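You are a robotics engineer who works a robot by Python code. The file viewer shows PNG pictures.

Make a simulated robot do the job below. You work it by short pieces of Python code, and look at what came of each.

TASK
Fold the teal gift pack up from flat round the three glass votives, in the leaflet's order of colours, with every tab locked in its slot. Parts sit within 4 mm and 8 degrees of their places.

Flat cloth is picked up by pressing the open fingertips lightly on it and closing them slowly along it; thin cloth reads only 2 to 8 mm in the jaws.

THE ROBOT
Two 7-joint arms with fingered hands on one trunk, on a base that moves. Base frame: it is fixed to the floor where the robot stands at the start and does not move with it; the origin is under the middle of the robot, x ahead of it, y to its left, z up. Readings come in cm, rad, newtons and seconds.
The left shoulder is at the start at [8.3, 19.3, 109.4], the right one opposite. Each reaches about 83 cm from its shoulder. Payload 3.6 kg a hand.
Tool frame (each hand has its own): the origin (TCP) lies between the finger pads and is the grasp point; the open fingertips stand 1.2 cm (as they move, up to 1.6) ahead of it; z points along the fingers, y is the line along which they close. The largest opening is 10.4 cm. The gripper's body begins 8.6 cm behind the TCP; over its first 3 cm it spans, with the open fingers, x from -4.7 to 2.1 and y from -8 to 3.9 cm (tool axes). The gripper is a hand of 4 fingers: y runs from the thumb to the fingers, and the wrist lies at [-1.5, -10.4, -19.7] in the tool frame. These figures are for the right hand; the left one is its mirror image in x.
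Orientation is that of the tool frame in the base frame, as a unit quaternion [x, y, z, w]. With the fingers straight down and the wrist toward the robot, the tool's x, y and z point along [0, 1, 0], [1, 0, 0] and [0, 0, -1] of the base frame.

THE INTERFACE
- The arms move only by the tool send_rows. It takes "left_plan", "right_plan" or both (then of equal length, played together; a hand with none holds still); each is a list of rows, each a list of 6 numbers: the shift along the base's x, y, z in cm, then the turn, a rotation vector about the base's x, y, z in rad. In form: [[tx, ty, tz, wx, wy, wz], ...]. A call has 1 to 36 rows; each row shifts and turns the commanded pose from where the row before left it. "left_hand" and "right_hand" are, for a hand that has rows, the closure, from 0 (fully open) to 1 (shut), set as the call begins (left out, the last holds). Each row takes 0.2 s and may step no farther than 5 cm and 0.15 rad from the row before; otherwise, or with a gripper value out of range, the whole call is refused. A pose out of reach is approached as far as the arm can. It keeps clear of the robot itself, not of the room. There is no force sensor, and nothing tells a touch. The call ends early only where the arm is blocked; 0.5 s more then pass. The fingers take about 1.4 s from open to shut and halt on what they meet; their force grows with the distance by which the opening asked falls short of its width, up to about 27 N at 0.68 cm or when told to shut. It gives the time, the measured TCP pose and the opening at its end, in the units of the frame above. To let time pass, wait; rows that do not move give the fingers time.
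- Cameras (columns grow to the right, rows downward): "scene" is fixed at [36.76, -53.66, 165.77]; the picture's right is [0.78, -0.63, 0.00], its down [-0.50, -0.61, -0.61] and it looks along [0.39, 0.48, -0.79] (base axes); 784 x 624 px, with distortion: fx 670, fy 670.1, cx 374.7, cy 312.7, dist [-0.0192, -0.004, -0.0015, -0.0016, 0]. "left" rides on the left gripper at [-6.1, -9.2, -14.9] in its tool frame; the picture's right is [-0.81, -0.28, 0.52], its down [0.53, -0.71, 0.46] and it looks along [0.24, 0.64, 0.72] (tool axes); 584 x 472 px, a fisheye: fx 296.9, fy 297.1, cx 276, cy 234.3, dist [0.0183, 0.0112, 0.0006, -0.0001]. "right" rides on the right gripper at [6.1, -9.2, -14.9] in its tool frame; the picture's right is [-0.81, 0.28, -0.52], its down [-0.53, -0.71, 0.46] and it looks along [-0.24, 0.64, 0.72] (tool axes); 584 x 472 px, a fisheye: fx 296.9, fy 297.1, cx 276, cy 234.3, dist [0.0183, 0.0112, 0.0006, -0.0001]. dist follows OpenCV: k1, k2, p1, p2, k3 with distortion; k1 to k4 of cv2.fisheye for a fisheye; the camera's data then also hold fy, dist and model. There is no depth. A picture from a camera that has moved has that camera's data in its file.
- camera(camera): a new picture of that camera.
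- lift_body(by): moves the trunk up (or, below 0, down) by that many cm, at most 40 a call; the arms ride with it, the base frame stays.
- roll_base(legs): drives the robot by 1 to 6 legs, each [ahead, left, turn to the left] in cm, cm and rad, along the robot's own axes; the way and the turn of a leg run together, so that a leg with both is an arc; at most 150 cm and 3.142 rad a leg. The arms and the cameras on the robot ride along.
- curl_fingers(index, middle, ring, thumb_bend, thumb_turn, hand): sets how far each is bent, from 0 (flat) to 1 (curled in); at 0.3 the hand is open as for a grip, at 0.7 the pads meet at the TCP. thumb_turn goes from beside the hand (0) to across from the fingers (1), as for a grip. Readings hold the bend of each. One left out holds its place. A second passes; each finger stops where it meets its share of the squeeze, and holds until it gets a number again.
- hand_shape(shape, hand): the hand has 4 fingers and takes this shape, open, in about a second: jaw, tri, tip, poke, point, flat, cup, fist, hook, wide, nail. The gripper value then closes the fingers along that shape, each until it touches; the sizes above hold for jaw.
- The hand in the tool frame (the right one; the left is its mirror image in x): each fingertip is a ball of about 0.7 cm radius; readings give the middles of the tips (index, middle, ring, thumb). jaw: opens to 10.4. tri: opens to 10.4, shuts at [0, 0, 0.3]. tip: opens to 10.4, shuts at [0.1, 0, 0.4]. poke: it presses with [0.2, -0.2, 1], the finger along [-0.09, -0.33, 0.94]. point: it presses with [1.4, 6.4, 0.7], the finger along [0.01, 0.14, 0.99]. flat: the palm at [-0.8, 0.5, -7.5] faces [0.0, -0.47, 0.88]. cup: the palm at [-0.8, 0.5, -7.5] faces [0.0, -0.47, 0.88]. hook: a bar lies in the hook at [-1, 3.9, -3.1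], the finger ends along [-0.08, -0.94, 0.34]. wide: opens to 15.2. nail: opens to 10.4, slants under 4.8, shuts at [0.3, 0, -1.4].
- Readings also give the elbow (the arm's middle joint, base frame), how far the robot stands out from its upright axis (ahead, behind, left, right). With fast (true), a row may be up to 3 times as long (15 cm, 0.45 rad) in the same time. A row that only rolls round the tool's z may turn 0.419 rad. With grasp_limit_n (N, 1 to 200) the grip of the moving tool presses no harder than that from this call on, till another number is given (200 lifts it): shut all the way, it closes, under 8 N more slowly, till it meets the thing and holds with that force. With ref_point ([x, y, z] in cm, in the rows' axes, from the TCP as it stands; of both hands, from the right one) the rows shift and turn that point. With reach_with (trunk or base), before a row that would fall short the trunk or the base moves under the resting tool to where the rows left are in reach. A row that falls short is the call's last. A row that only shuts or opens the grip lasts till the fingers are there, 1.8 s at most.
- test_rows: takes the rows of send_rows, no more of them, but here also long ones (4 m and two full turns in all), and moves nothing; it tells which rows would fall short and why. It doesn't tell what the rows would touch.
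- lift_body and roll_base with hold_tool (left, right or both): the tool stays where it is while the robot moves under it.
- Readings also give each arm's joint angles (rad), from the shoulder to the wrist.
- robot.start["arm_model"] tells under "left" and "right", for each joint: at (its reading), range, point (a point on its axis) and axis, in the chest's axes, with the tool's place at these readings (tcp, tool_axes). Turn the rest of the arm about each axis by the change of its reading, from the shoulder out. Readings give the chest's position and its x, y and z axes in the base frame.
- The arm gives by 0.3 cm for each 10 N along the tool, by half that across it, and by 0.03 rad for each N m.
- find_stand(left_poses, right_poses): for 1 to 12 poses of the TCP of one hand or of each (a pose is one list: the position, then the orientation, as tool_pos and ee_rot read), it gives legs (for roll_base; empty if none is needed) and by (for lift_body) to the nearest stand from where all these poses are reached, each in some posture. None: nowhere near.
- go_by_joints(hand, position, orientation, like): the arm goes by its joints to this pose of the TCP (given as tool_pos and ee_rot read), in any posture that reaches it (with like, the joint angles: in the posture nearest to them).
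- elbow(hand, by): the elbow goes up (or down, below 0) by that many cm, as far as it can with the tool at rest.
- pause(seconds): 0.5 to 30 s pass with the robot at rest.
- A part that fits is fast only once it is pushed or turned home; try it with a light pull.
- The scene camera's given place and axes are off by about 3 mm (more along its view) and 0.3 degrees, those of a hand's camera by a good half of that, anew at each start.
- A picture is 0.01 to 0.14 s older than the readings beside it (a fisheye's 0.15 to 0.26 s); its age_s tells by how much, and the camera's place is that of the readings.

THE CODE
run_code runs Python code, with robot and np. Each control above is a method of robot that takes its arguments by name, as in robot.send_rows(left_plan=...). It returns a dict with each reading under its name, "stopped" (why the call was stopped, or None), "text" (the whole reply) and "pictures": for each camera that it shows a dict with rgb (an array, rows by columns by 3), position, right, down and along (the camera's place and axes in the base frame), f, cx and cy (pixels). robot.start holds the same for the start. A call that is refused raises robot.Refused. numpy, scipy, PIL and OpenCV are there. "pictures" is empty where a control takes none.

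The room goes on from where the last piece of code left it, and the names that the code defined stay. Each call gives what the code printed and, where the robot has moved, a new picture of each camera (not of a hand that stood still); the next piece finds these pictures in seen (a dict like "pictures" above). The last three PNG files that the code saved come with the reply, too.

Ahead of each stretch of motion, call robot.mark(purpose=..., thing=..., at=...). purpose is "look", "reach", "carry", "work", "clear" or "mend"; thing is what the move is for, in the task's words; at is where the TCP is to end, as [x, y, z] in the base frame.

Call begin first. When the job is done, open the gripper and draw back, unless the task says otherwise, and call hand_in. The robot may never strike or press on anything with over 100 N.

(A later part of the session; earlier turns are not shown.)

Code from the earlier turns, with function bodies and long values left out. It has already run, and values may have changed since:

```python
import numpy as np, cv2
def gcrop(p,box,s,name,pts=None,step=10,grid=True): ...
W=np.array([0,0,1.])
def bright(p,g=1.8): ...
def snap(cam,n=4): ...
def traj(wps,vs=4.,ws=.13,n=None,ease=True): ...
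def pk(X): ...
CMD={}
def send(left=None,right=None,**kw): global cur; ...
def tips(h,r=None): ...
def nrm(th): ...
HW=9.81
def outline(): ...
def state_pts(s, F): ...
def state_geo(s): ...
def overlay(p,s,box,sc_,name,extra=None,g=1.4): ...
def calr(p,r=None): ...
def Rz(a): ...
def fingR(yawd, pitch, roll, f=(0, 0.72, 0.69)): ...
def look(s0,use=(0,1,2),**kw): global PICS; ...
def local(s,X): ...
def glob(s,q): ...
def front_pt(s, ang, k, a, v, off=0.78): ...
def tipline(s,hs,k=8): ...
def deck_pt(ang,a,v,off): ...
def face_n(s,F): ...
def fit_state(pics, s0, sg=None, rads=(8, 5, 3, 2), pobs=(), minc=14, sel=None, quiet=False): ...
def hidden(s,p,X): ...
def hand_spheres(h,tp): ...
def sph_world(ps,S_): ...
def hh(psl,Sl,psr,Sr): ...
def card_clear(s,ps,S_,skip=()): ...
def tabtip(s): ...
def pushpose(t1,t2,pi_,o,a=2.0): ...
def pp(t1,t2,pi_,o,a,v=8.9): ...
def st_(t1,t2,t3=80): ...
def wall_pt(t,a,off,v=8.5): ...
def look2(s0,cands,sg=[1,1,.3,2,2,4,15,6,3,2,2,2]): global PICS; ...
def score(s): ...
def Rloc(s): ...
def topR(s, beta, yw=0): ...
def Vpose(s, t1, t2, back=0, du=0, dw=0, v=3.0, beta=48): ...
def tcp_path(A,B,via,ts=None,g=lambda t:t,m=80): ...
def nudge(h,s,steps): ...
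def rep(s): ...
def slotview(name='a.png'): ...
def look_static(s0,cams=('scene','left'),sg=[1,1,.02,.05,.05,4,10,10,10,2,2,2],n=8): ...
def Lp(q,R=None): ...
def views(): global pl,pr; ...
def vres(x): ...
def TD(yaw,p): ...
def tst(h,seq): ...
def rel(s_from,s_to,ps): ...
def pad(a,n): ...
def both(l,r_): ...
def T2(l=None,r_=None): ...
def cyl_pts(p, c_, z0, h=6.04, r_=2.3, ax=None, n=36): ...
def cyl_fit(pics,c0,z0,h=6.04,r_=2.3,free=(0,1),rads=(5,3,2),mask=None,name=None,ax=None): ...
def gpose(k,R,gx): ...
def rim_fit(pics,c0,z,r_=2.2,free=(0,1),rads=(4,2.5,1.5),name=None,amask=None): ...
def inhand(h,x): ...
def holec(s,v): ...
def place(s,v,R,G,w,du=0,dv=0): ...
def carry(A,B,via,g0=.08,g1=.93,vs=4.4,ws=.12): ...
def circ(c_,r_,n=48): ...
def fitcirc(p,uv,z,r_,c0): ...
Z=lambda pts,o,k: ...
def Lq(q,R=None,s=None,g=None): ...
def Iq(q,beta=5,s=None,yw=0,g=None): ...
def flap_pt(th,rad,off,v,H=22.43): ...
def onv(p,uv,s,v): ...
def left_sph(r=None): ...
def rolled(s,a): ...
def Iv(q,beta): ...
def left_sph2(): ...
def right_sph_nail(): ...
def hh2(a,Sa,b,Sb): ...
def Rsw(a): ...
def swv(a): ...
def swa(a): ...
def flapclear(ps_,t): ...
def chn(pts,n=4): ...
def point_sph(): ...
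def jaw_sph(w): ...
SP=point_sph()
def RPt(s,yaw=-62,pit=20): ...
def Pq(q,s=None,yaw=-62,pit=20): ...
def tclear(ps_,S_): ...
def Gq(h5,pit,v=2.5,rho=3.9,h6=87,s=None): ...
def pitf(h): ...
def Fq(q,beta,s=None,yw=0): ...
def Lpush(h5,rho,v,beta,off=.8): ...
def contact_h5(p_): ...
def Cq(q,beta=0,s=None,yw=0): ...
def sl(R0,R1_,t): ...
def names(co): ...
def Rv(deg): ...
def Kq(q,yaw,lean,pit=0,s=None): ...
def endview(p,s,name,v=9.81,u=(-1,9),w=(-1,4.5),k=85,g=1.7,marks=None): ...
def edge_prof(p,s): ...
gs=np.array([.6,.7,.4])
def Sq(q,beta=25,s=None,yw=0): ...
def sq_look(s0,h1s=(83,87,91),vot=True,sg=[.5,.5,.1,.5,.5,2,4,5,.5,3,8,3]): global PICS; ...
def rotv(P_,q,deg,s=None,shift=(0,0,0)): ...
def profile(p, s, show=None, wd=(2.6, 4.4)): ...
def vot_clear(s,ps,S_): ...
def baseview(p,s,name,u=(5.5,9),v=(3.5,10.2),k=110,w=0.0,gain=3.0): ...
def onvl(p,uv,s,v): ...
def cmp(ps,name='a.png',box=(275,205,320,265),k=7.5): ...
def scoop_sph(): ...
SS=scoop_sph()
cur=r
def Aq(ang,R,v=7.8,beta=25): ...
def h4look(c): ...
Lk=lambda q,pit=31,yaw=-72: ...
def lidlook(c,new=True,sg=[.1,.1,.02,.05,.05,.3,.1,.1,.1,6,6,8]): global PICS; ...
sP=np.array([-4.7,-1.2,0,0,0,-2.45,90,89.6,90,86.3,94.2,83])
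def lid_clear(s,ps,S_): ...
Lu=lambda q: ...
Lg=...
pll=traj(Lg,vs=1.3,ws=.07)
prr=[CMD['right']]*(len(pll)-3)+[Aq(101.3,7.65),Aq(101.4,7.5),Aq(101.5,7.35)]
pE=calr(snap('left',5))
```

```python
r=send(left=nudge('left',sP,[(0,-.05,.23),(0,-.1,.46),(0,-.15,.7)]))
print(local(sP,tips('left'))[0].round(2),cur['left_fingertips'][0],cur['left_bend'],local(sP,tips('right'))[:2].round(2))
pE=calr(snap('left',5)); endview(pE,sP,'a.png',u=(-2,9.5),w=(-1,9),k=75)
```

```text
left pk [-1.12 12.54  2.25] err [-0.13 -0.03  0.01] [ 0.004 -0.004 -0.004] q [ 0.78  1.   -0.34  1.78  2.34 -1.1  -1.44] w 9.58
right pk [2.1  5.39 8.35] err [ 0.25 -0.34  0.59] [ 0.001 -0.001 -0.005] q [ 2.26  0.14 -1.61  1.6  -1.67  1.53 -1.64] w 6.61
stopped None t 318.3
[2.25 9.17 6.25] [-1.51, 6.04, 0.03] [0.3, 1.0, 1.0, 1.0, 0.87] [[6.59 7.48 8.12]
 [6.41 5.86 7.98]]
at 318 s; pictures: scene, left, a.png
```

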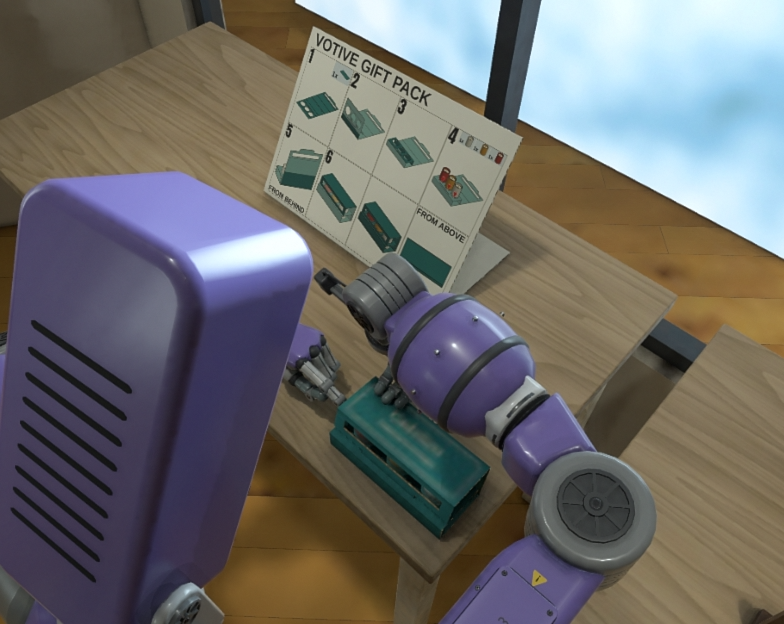

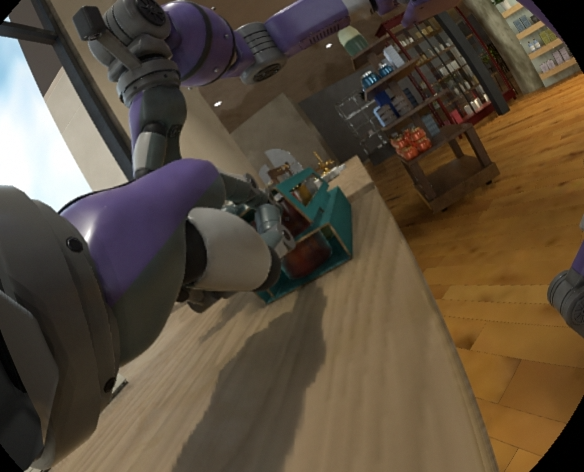

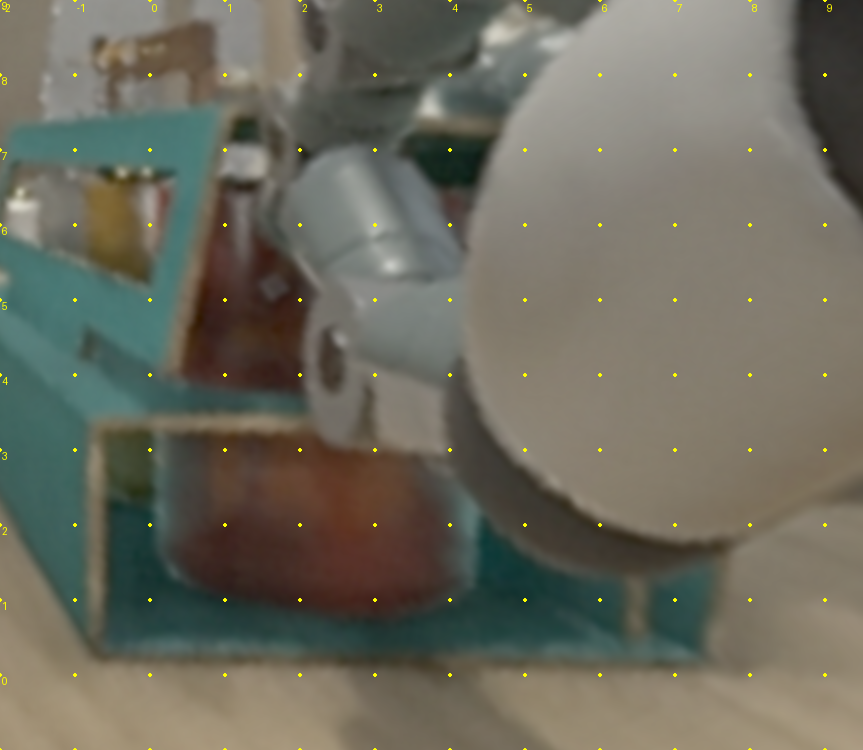

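```python
PICS=[calr(snap(c_,4)) for c_ in('scene','left','right')]; res_=[]
for p0_ in ((-4.8,-1.8,1.5),(-4.8,-1.5,0.5),(-4.7,-2.0,2.5)):
    for h in ((85,90,85),(86,88,86)):
        s_=sP.copy(); s_[0],s_[1],s_[5]=p0_; s_[9:]=h; s_=fit_state(PICS,s_,sg=[.5,.5,.03,.1,.1,2,.3,.3,.3,5,5,6],quiet=True); res_.append((score(s_),s_))
res_.sort(key=lambda t:-t[0])
for sc_,s_ in res_[:3]: print(sc_,s_.round(2))
sQ=res_[0][1]
print(local(sQ,state_pts(sQ,np.array([[27.5,0.],[26.15,0],[22.43,0],[15.24,0]])))[:,[0,2]].round(2).tolist(),local(sQ,tips('left'))[0].round(2),local(sQ,tips('right'))[:3].round(2).tolist())
endview(PICS[1],sQ,'a.png',u=(-2,9.5),w=(-1,9),k=75); overlay(PICS[0],sQ,(320,360,500,545),5,'b.png')
print(local(sQ,CMD['right'][0]+CMD['right'][1]@gs).round(2))
```

```text
184 [-4.9  -1.63  0.13  0.12  0.04  0.28 90.02 89.55 90.03 84.07 91.7  83.06]
184 [-4.9  -1.63  0.13  0.12  0.04  0.28 90.02 89.55 90.03 84.07 91.71 83.05]
177 [-4.9  -1.63  0.13  0.12  0.04  0.29 90.01 89.55 90.03 84.08 91.69 83.08]
[[0.76, 2.58], [1.02, 3.9], [1.74, 7.55], [8.91, 7.02]] [2.89 9.49 6.11] [[7.13, 7.6, 7.98], [6.88, 5.99, 7.84], [7.55, 4.17, 7.93]]
[7.28 7.91 6.96]
at 318 s; pictures: a.png, b.png
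```

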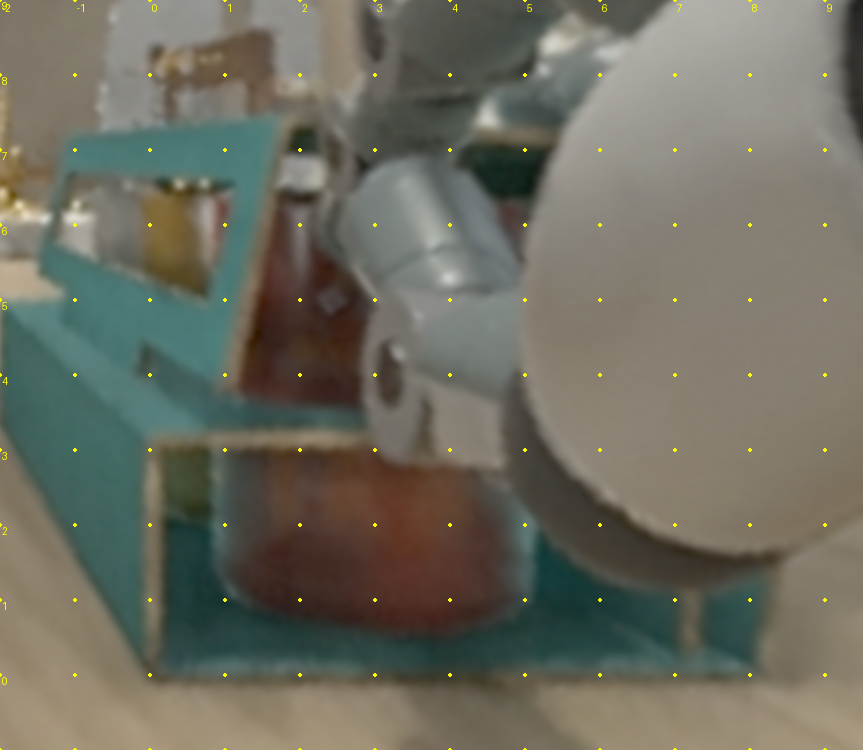

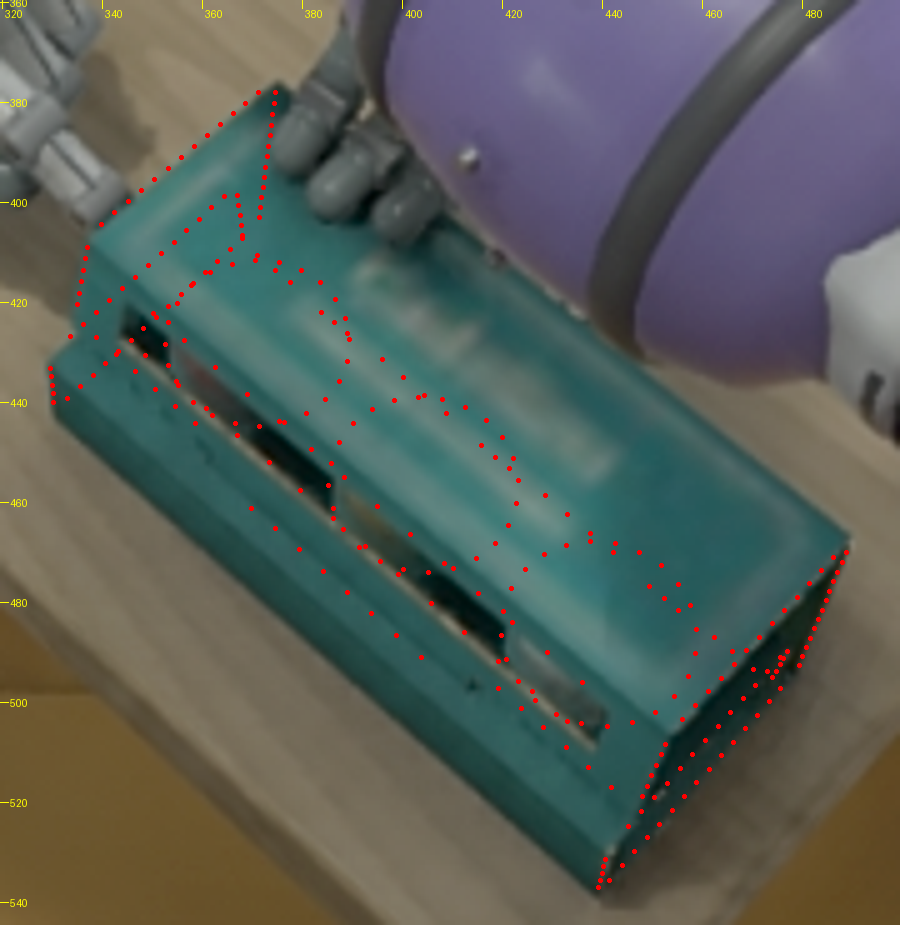

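```python
sP=np.array([-4.9,-1.63,0,0,0,.3,90,89.6,90,84,91.7,83])
pll=nudge('left',sP,[(-.3,0,0),(-.55,0,0),(-.8,0,0),(-1.0,0,0)]); prr=nudge('right',sP,[(-.2,0,.02),(-.42,0,.04),(-.64,0,.05),(-.85,0,.05)])
r=send(left=pll,right=prr)
def boxlook(hs,ps=None,new=True):
    global PICS
    if new: PICS=[calr(snap(c_,4)) for c_ in('scene','left','right')]
    res_=[]
    for p0_ in ps or [(0,0,0),(-.2,-.1,.8)]:
        for h in hs:
            s_=sP.copy(); s_[0]+=p0_[0]; s_[1]+=p0_[1]; s_[5]+=p0_[2]; s_[9:]=h; s_=fit_state(PICS,s_,sg=[.5,.5,.03,.1,.1,2,.3,.3,.3,5,5,6],quiet=True); res_.append((score(s_),s_))
    res_.sort(key=lambda t:-t[0])
    for sc_,s_ in res_[:3]: print(sc_,s_.round(2))
    s_=res_[0][1]
    print('tip, shoulder, corner, H5',local(s_,state_pts(s_,np.array([[27.5,0.],[26.15,0],[22.43,0],[15.24,0]])))[:,[0,2]].round(2).tolist(),'L',local(s_,tips('left'))[0].round(2),'R',local(s_,tips('right'))[:2].round(2).tolist()); return s_
sQ=boxlook(((90,86,94),(88,88,90),(86,90,86)))
endview(PICS[1],sQ,'a.png',u=(-2,9.5),w=(-1,9),k=75)
```

```text
left pk [-1.85 12.52  2.28] err [ 0.13 -0.04  0.04] [ 0.001 -0.005  0.001] q [ 0.74  1.02 -0.32  1.82  2.35 -1.08 -1.45] w 0.0
right pk [1.4  5.33 8.28] err [ 0.4  -0.39  0.47] [-0.    -0.002 -0.003] q [ 2.26  0.14 -1.6   1.62 -1.66  1.54 -1.61] w 6.58
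stopped None t 319.6
172 [-4.94 -1.65  0.16  0.08  0.04  0.08 90.06 89.59 90.06 90.86 82.71 96.76]
172 [-4.94 -1.65  0.16  0.07  0.04  0.08 90.07 89.59 90.06 90.84 82.73 96.73]
172 [-4.94 -1.65  0.16  0.07  0.04  0.05 90.07 89.58 90.06 90.74 82.83 96.55]
tip, shoulder, corner, H5 [[0.96, 2.8], [0.95, 4.15], [0.93, 7.87], [8.07, 7.06]] L [2.33 9.43 6.29] R [[6.44, 7.59, 7.88], [6.21, 5.95, 7.72]]
at 320 s; pictures: scene, right, left, a.png
```

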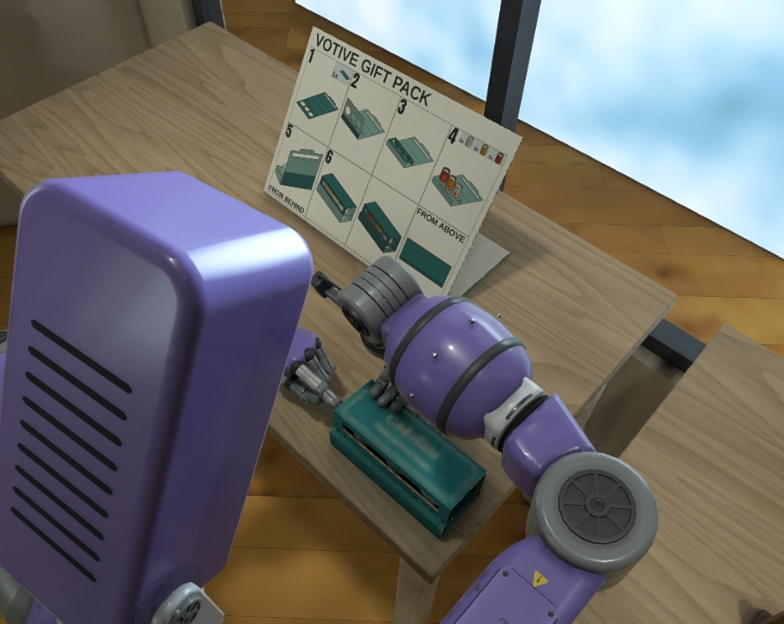

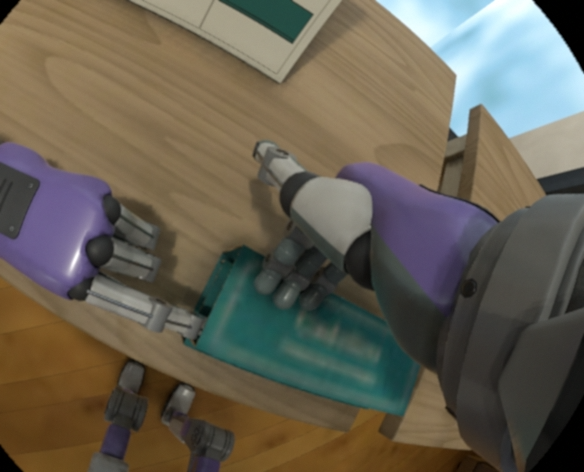

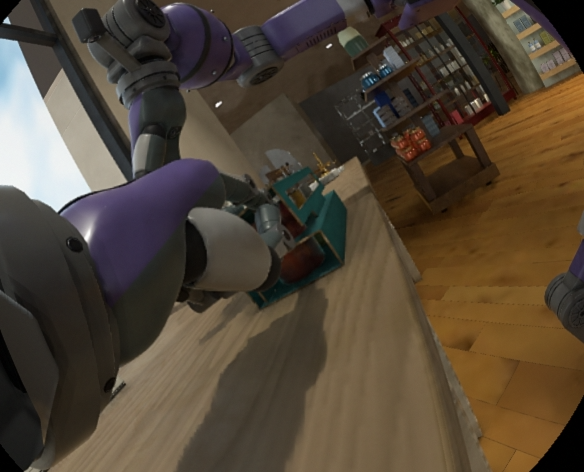

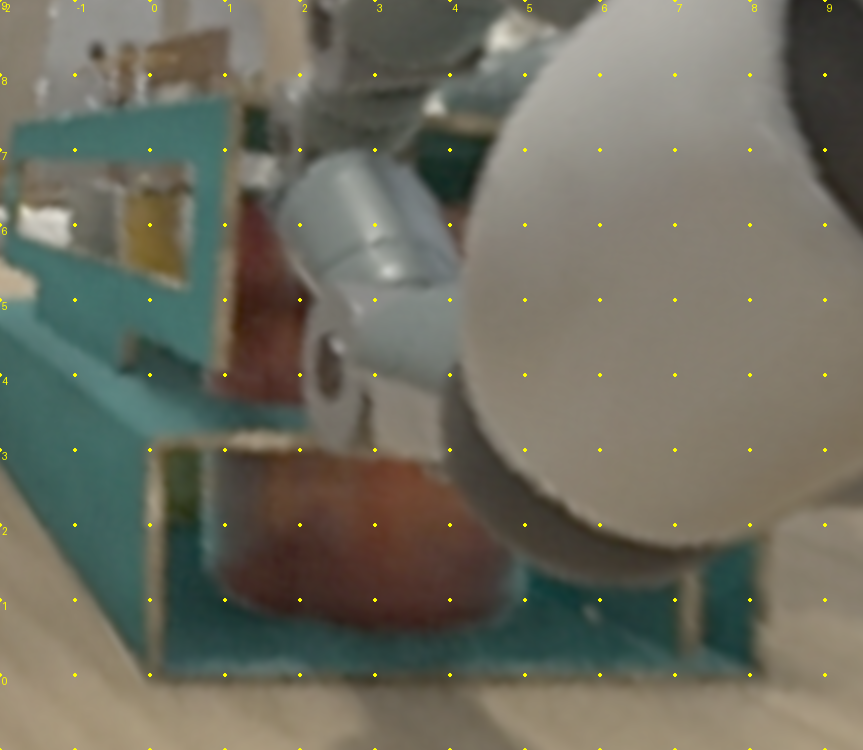

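```python
sP=np.array([-4.93,-1.64,0,0,0,.15,90,89.6,90,90,84,95])
pll=nudge('left',sP,[(0,.02,-.3),(0,.05,-.6),(0,.1,-.9),(0,.15,-1.2),(0,.25,-1.45)]); prr=nudge('right',sP,[(-.04,0,0),(-.08,0,0),(-.12,0,-.02),(-.15,0,-.05),(-.15,0,-.08)])
r=send(left=pll,right=prr)
sQ=boxlook(((90,90,90),(89,91,88),(90,87,93)))
endview(PICS[1],sQ,'a.png',u=(-2,9.5),w=(-1,9),k=75)
```

```text
left pk [-2.05 12.94  0.78] err [-0.07  0.12 -0.01] [ 0.003 -0.005  0.001] q [ 0.72  1.   -0.32  1.78  2.35 -1.1  -1.48] w 0.0
right pk [1.09 5.48 8.02] err [ 0.24 -0.24  0.29] [-0.001 -0.001 -0.   ] q [ 2.26  0.14 -1.61  1.64 -1.67  1.54 -1.6 ] w 6.58
stopped None t 321.0
145 [-4.87 -1.63 -0.02  0.04  0.01  0.71 89.96 89.6  90.   92.65 87.07 87.68]
145 [-4.87 -1.63 -0.02  0.04  0.01  0.73 89.96 89.6  90.   92.8  86.91 88.05]
145 [-4.87 -1.63 -0.02  0.04  0.02  0.7  89.96 89.6  90.   92.67 87.05 87.74]
tip, shoulder, corner, H5 [[0.43, 2.02], [0.49, 3.37], [0.66, 7.09], [7.85, 7.05]] L [2.17 9.79 4.96] R [[6.15, 7.65, 7.8], [5.85, 6.06, 7.75]]
at 321 s; pictures: scene, right, left, a.png
```

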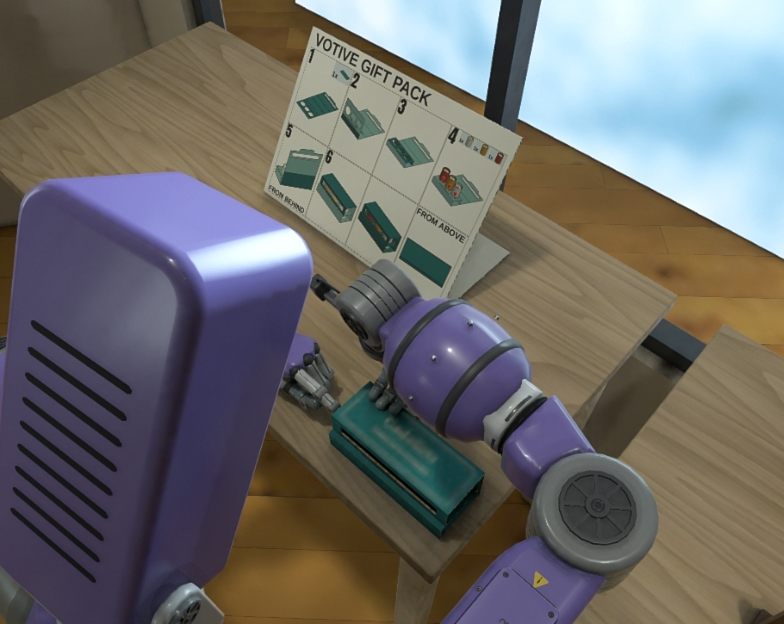

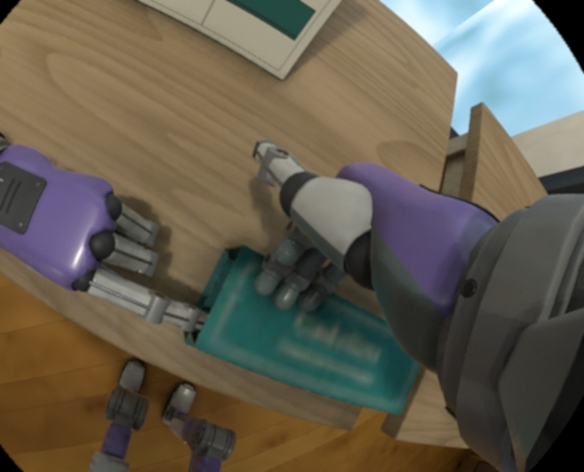

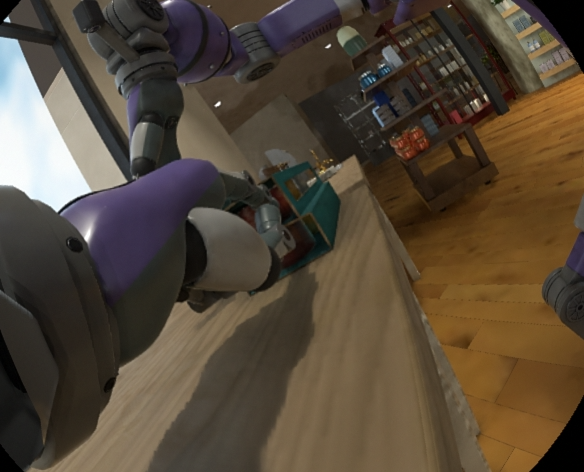

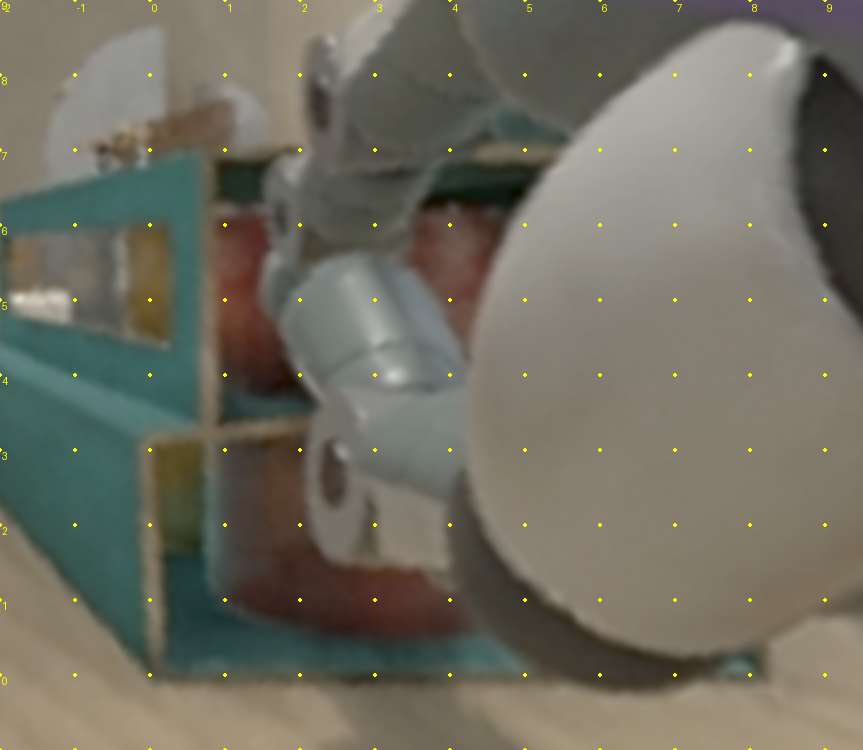

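```python
PICS=[calr(snap(c_,12)) for c_ in('scene','left','right')]
s_=sQ.copy(); s_[6:]=[88,85,82,92,88,90]
sQ=fit_state(PICS,s_,sg=[.3,.3,.03,.1,.1,1,4,5,8,5,5,6])
endview(PICS[0],sQ,'a.png',v=-9.81,u=(-2,9.5),w=(-1,9),k=75,g=2.4)
gcrop(bright(PICS[1],1.7),(240,140,360,280),6.5,'b.png',step=20)
gcrop(bright(PICS[2],1.9),(170,230,280,360),7,'c.png',step=20)
```

```text
[92, 42, 38] med 0.31 pos [-4.61 -1.6  -0.01] rot [0.  0.  0.2] H [ 70.4  72.2 133.5  94.7  84.9  88.3]
at 321 s; pictures: a.png, b.png, c.png
```

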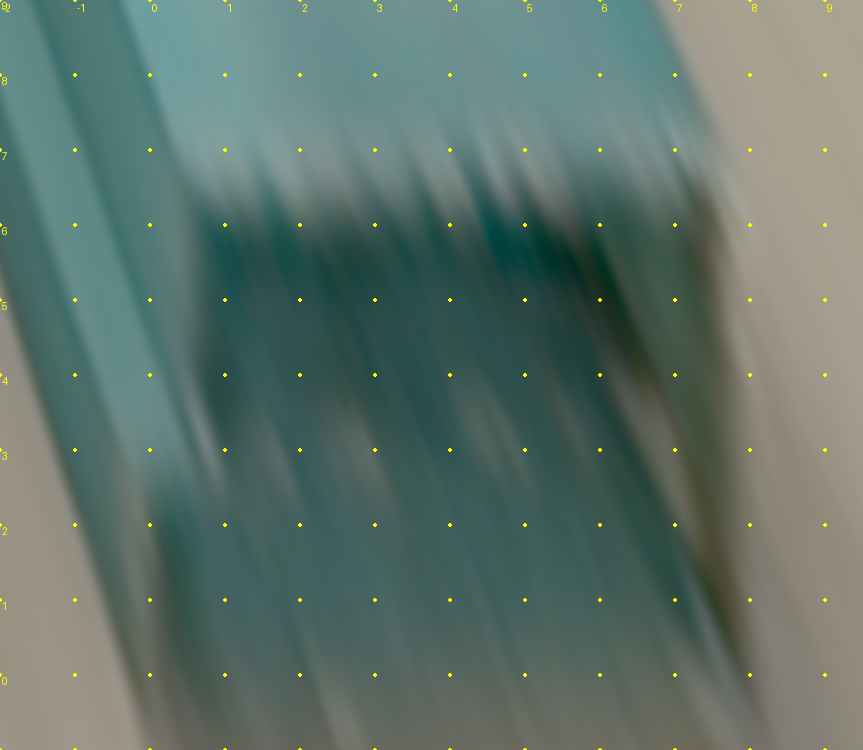

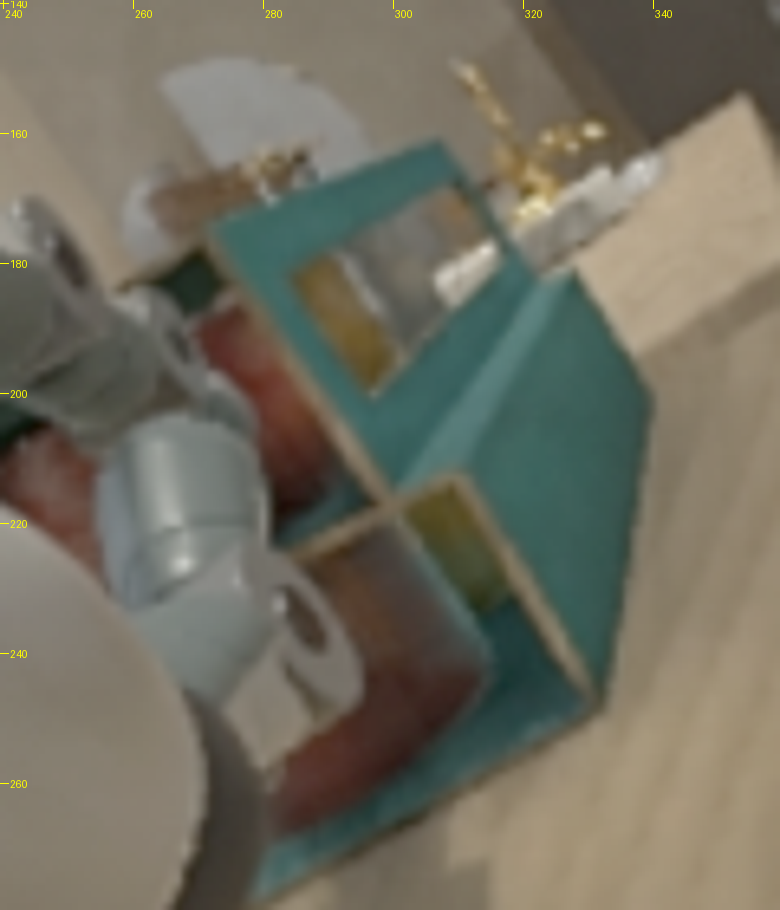

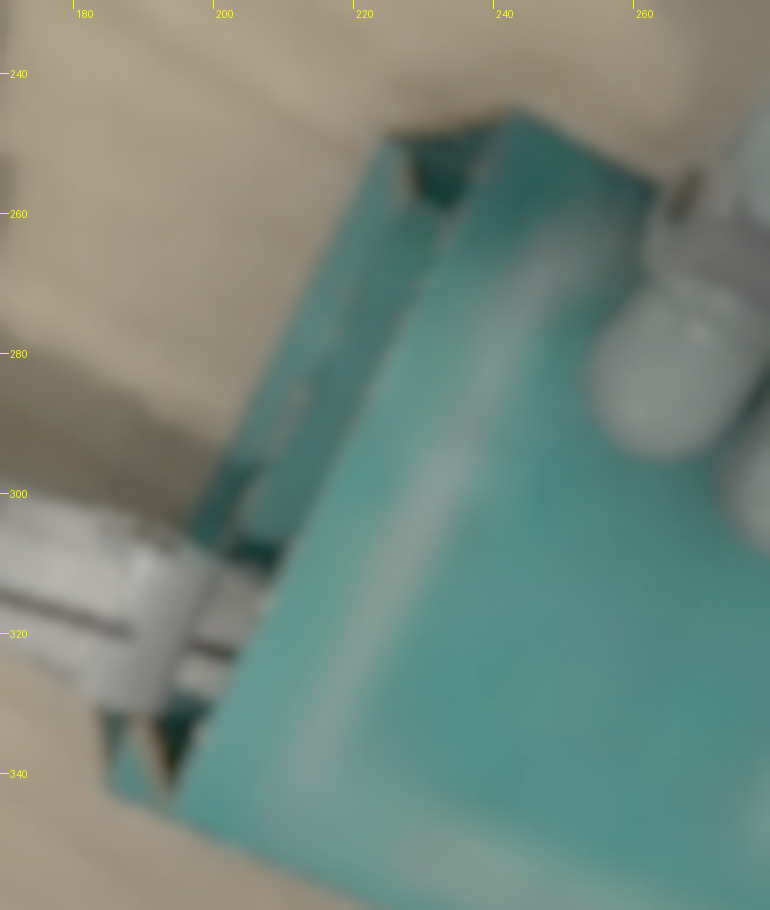

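```python
sP=np.array([-4.88,-1.63,0,0,0,.5,89,86,80,90,89,88])
Lw=lambda q: Pq(q,yaw=-62,pit=23)
Lh=[CMD['left'],Lu((2.4,11.3,4.9)),Pq((4.8,12.0,4.2),yaw=-70,pit=32),Lw((7.2,11.9,2.7)),Lw((7.7,11.4,2.2))]
pll=traj(Lh,vs=1.2,ws=.07)
prr=nudge('right',sP,[(0,0,0),(0,0,0),(.15,0,0),(.3,0,0),(.45,0,0),(.6,0,0)])
pll,prr=both(pll,prr)
print(len(pll),[min(lid_clear(sP,a,SP)) for a in pll],[tclear(a,SP).min().round(1) for a in pll],min(hh2(b,SS,a,SP)[0] for a,b in zip(pll,prr)))
T2(pll,prr)
robot.mark(purpose='mend',thing='inner wall tabs of the gift pack',at=Lh[-1][0].round(1).tolist())
r=send(left=pll,right=prr)
PICS=[calr(snap(c_,8)) for c_ in('scene','left','right')]
print(local(sP,tips('left'))[0].round(2),local(sP,tips('right'))[:2].round(2).tolist())
endview(PICS[1],sP,'a.png',u=(-2,9.5),w=(-1,9),k=75)
gcrop(bright(PICS[2],1.9),(170,220,280,360),6.5,'c.png',step=20)
```

```text
12 [0.43, 0.63, 1.31, 1.5, 1.54, 1.49, 1.39, 1.32, 1.3, 1.39, 1.03, 0.75] [np.float64(0.9), np.float64(0.9), np.float64(0.9), np.float64(1.2), np.float64(1.5), np.float64(1.6), np.float64(1.7), np.float64(1.7), np.float64(1.6), np.float64(1.4), np.float64(1.0), np.float64(0.8)] 3.5
every row is in reach
left pk [ 1.21 15.49  0.05] err [-0.01 -0.01  0.24] [-0.003  0.002 -0.007] q [ 0.81  1.23 -0.48  2.01  1.93 -0.67 -0.9 ] w 9.59
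right pk [1.54 5.61 8.16] err [ 0.09 -0.12  0.43] [ 0.     0.003 -0.001] q [ 2.26  0.14 -1.61  1.61 -1.67  1.53 -1.62] w 6.58
stopped None t 323.7
[ 7.69 11.37  2.52] [[6.59, 7.78, 7.93], [6.29, 6.2, 7.87]]
at 324 s; pictures: scene, right, left, a.png, c.png
```

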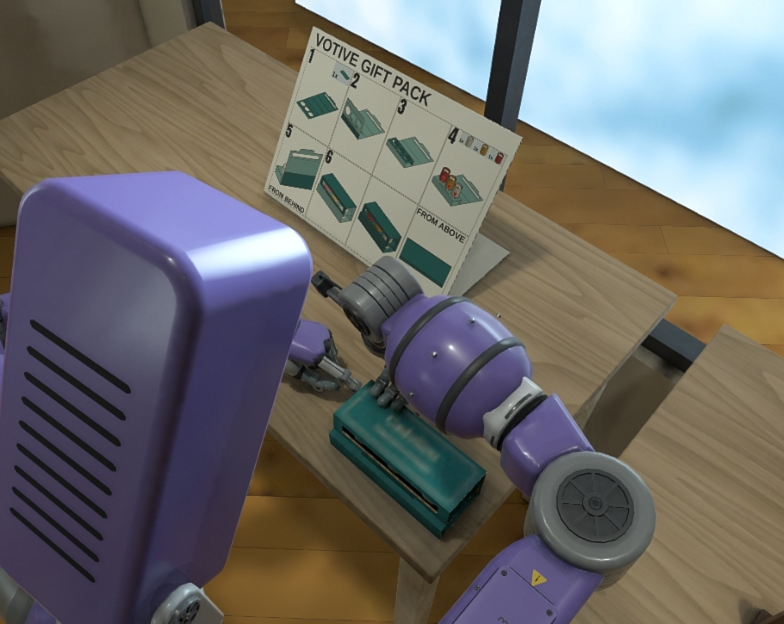

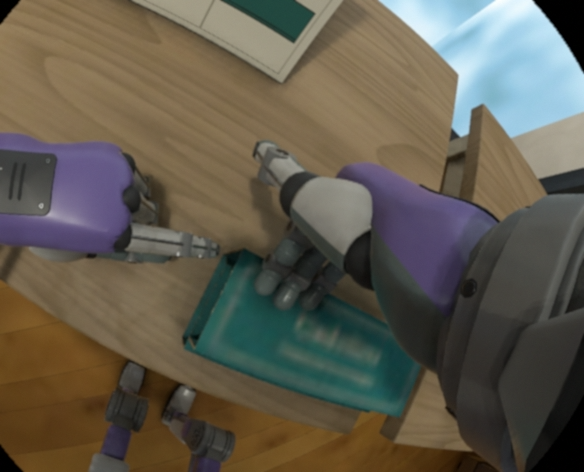

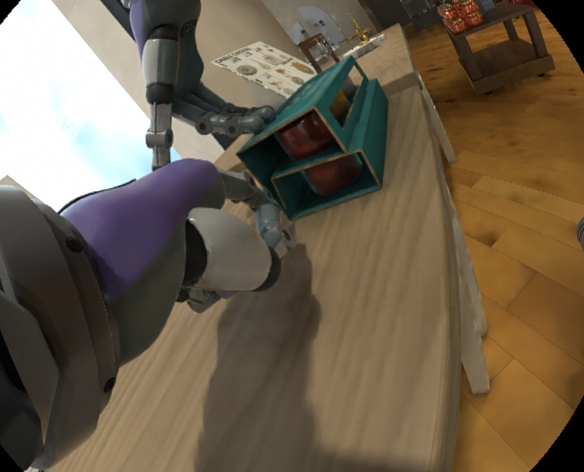

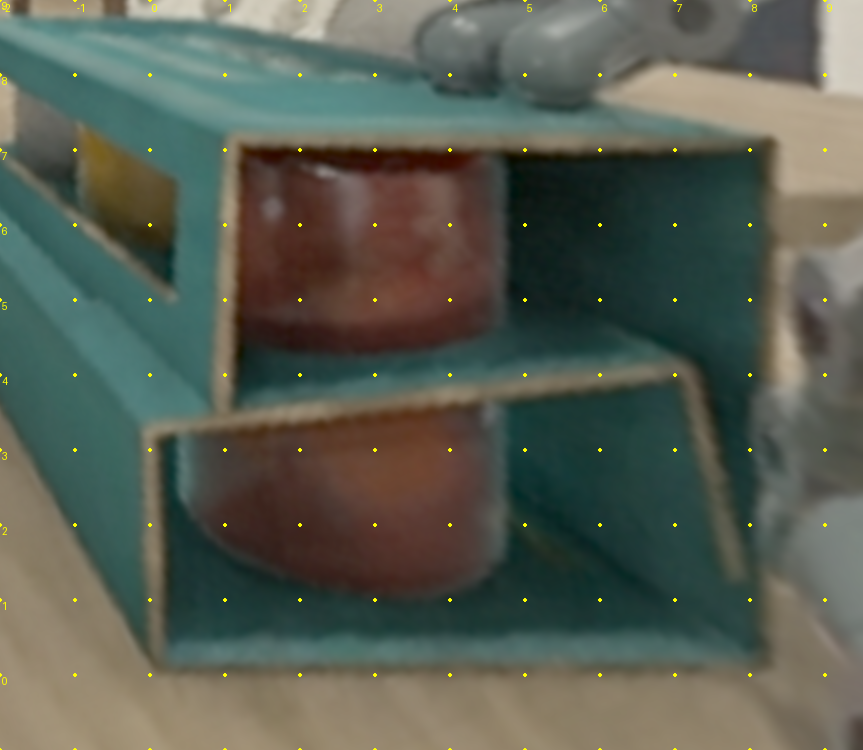

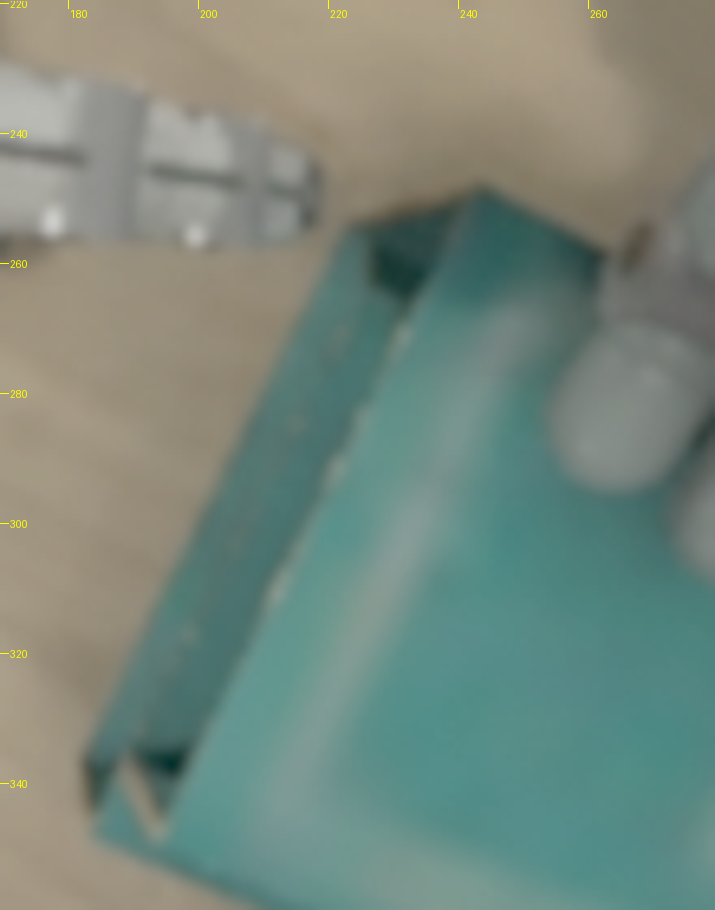

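```python
s_=sP.copy(); s_[6:]=[88.7,84.6,80,89.6,90,88]
sQ=fit_state(PICS,s_,sg=[.3,.3,.1,.1,.1,1,2,2,4,2,2,3]); sQ=fit_state(PICS,sQ,sg=[.3,.3,.1,.1,.1,1,2,2,4,2,2,3])
for use in ((0,),(2,),(1,)):
    fit_state([PICS[i] for i in use],sQ,sg=[.3,.3,.01,.01,.01,1,.2,.2,.2,.2,.2,.2])
print(local(sQ,tips('left'))[0].round(2),local(sQ,state_pts(sQ,np.array([[-10.48,9.8],[-12,9.68],[-13.43,9.55],[-13.62,6]]))).round(2))
endview(PICS[1],sQ,'a.png',u=(-2,9.5),w=(-1,9),k=75)
overlay(PICS[2],sQ,(170,220,280,360),6.5,'c.png',extra=tips('left')[:1],g=1.9)
overlay(PICS[1],sQ,(220,90,400,240),5.3,'b.png',extra=tips('left')[:1],g=1.7)
```

```text
[75, 101, 46] med 0.28 pos [-4.82 -1.64  0.13] rot [0.1 0.  0.5] H [88.2 84.8 82.8 89.6 89.7 87. ]
[75, 102, 46] med 0.29 pos [-4.82 -1.63  0.13] rot [0.1 0.1 0.5] H [88.1 85.  82.9 89.7 89.7 87. ]
[79] med 0.18 pos [-4.93 -1.67  0.13] rot [0.1 0.1 0.3] H [88.1 85.  82.9 90.4 89.7 87. ]
[46] med 0.18 pos [-4.83 -1.62  0.13] rot [0.1 0.1 0.4] H [88.1 85.  82.9 89.7 89.7 87. ]
[101] med 0.18 pos [-4.76 -1.67  0.13] rot [0.1 0.1 0.7] H [88.1 85.  82.9 89.7 89.8 87. ]
[ 7.62 11.38  2.39] [[7.11 9.8  4.08]
 [7.48 9.68 2.61]
 [7.83 9.55 1.22]
 [7.87 6.   1.04]]
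at 324 s; pictures: a.png, c.png, b.png
```

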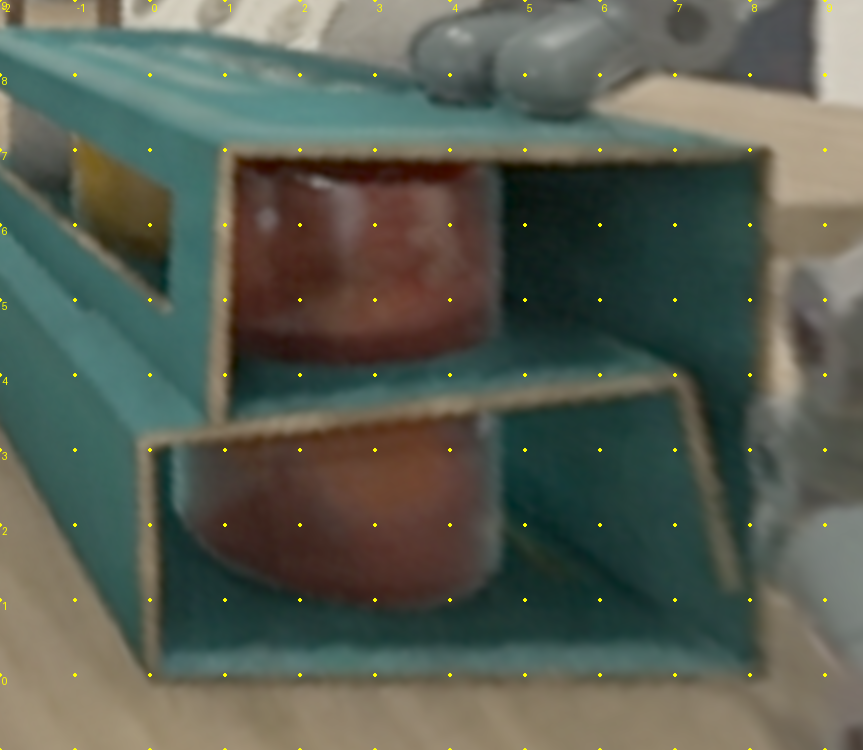

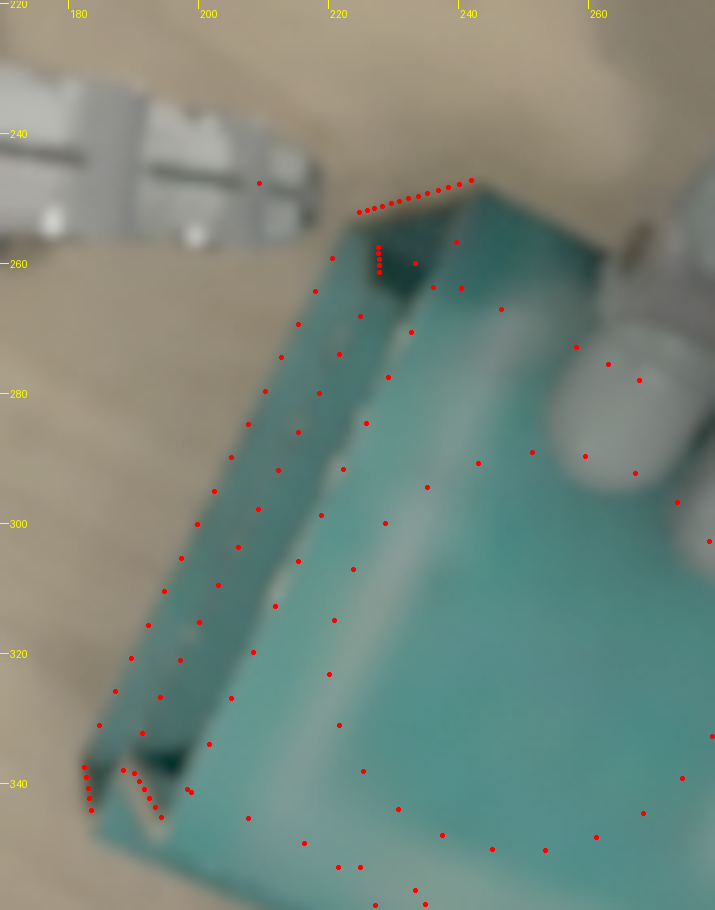

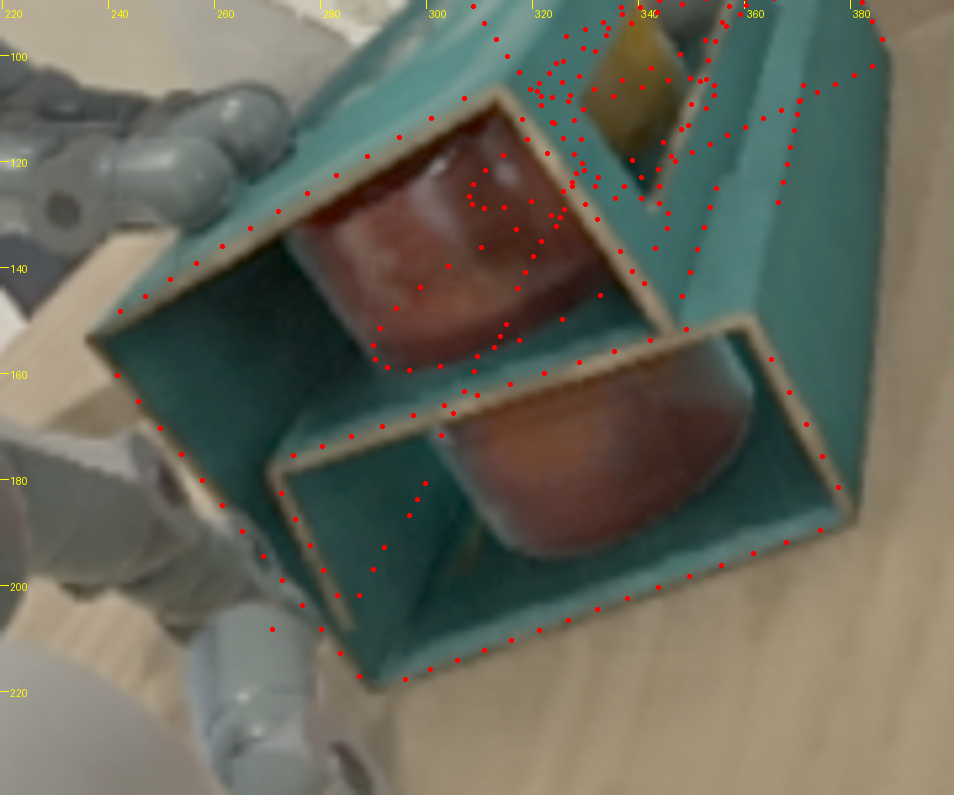

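```python
sP=np.array([-4.82,-1.63,0.05,0,0,.5,88.2,85,82,89.7,89.7,87])
Lw=lambda q: Pq(q,yaw=-64,pit=20)
pll=[CMD['left'],Lw((7.68,10.9,2.25)),Lw((7.66,10.45,2.25)),Lw((7.66,10.2,2.25)),Lw((7.66,10.0,2.25)),Lw((7.5,9.98,2.18)),Lw((7.35,9.98,2.1))]
print([tclear(a,SP).min().round(1) for a in pll])
r=send(left=pll)
def endlook(name='a.png'):
    global PICS
    PICS=[calr(snap(c_,6)) for c_ in('left','right')]
    print(local(sP,tips('left'))[0].round(2),cur['left_fingertips'][0],local(sP,tips('right'))[:2].round(2).tolist())
    endview(PICS[0],sP,name,u=(-1.5,9.5),w=(-1,8),k=80)
    gcrop(bright(PICS[1],1.9),(180,220,270,310),8,'c.png',step=20)
endlook()
```

```text
[np.float64(0.8), np.float64(1.3), np.float64(1.3), np.float64(1.3), np.float64(1.3), np.float64(1.2), np.float64(1.1)]
left pk [ 1.04 14.46  0.09] err [-0.06  0.24  0.03] [-0.004  0.     0.006] q [ 0.9   1.2  -0.53  2.03  1.82 -0.73 -0.78] w 9.59
right pk [1.54 5.62 8.14] err [ 0.09 -0.11  0.41] [-0.     0.003 -0.002] q [ 2.26  0.14 -1.61  1.61 -1.67  1.54 -1.62] w 6.59
stopped None t 325.4
[ 7.4  10.55  1.84] [-1.18, 5.82, 0.23] [[6.53, 7.8, 7.86], [6.23, 6.21, 7.8]]
at 325 s; pictures: scene, left, a.png, c.png
```

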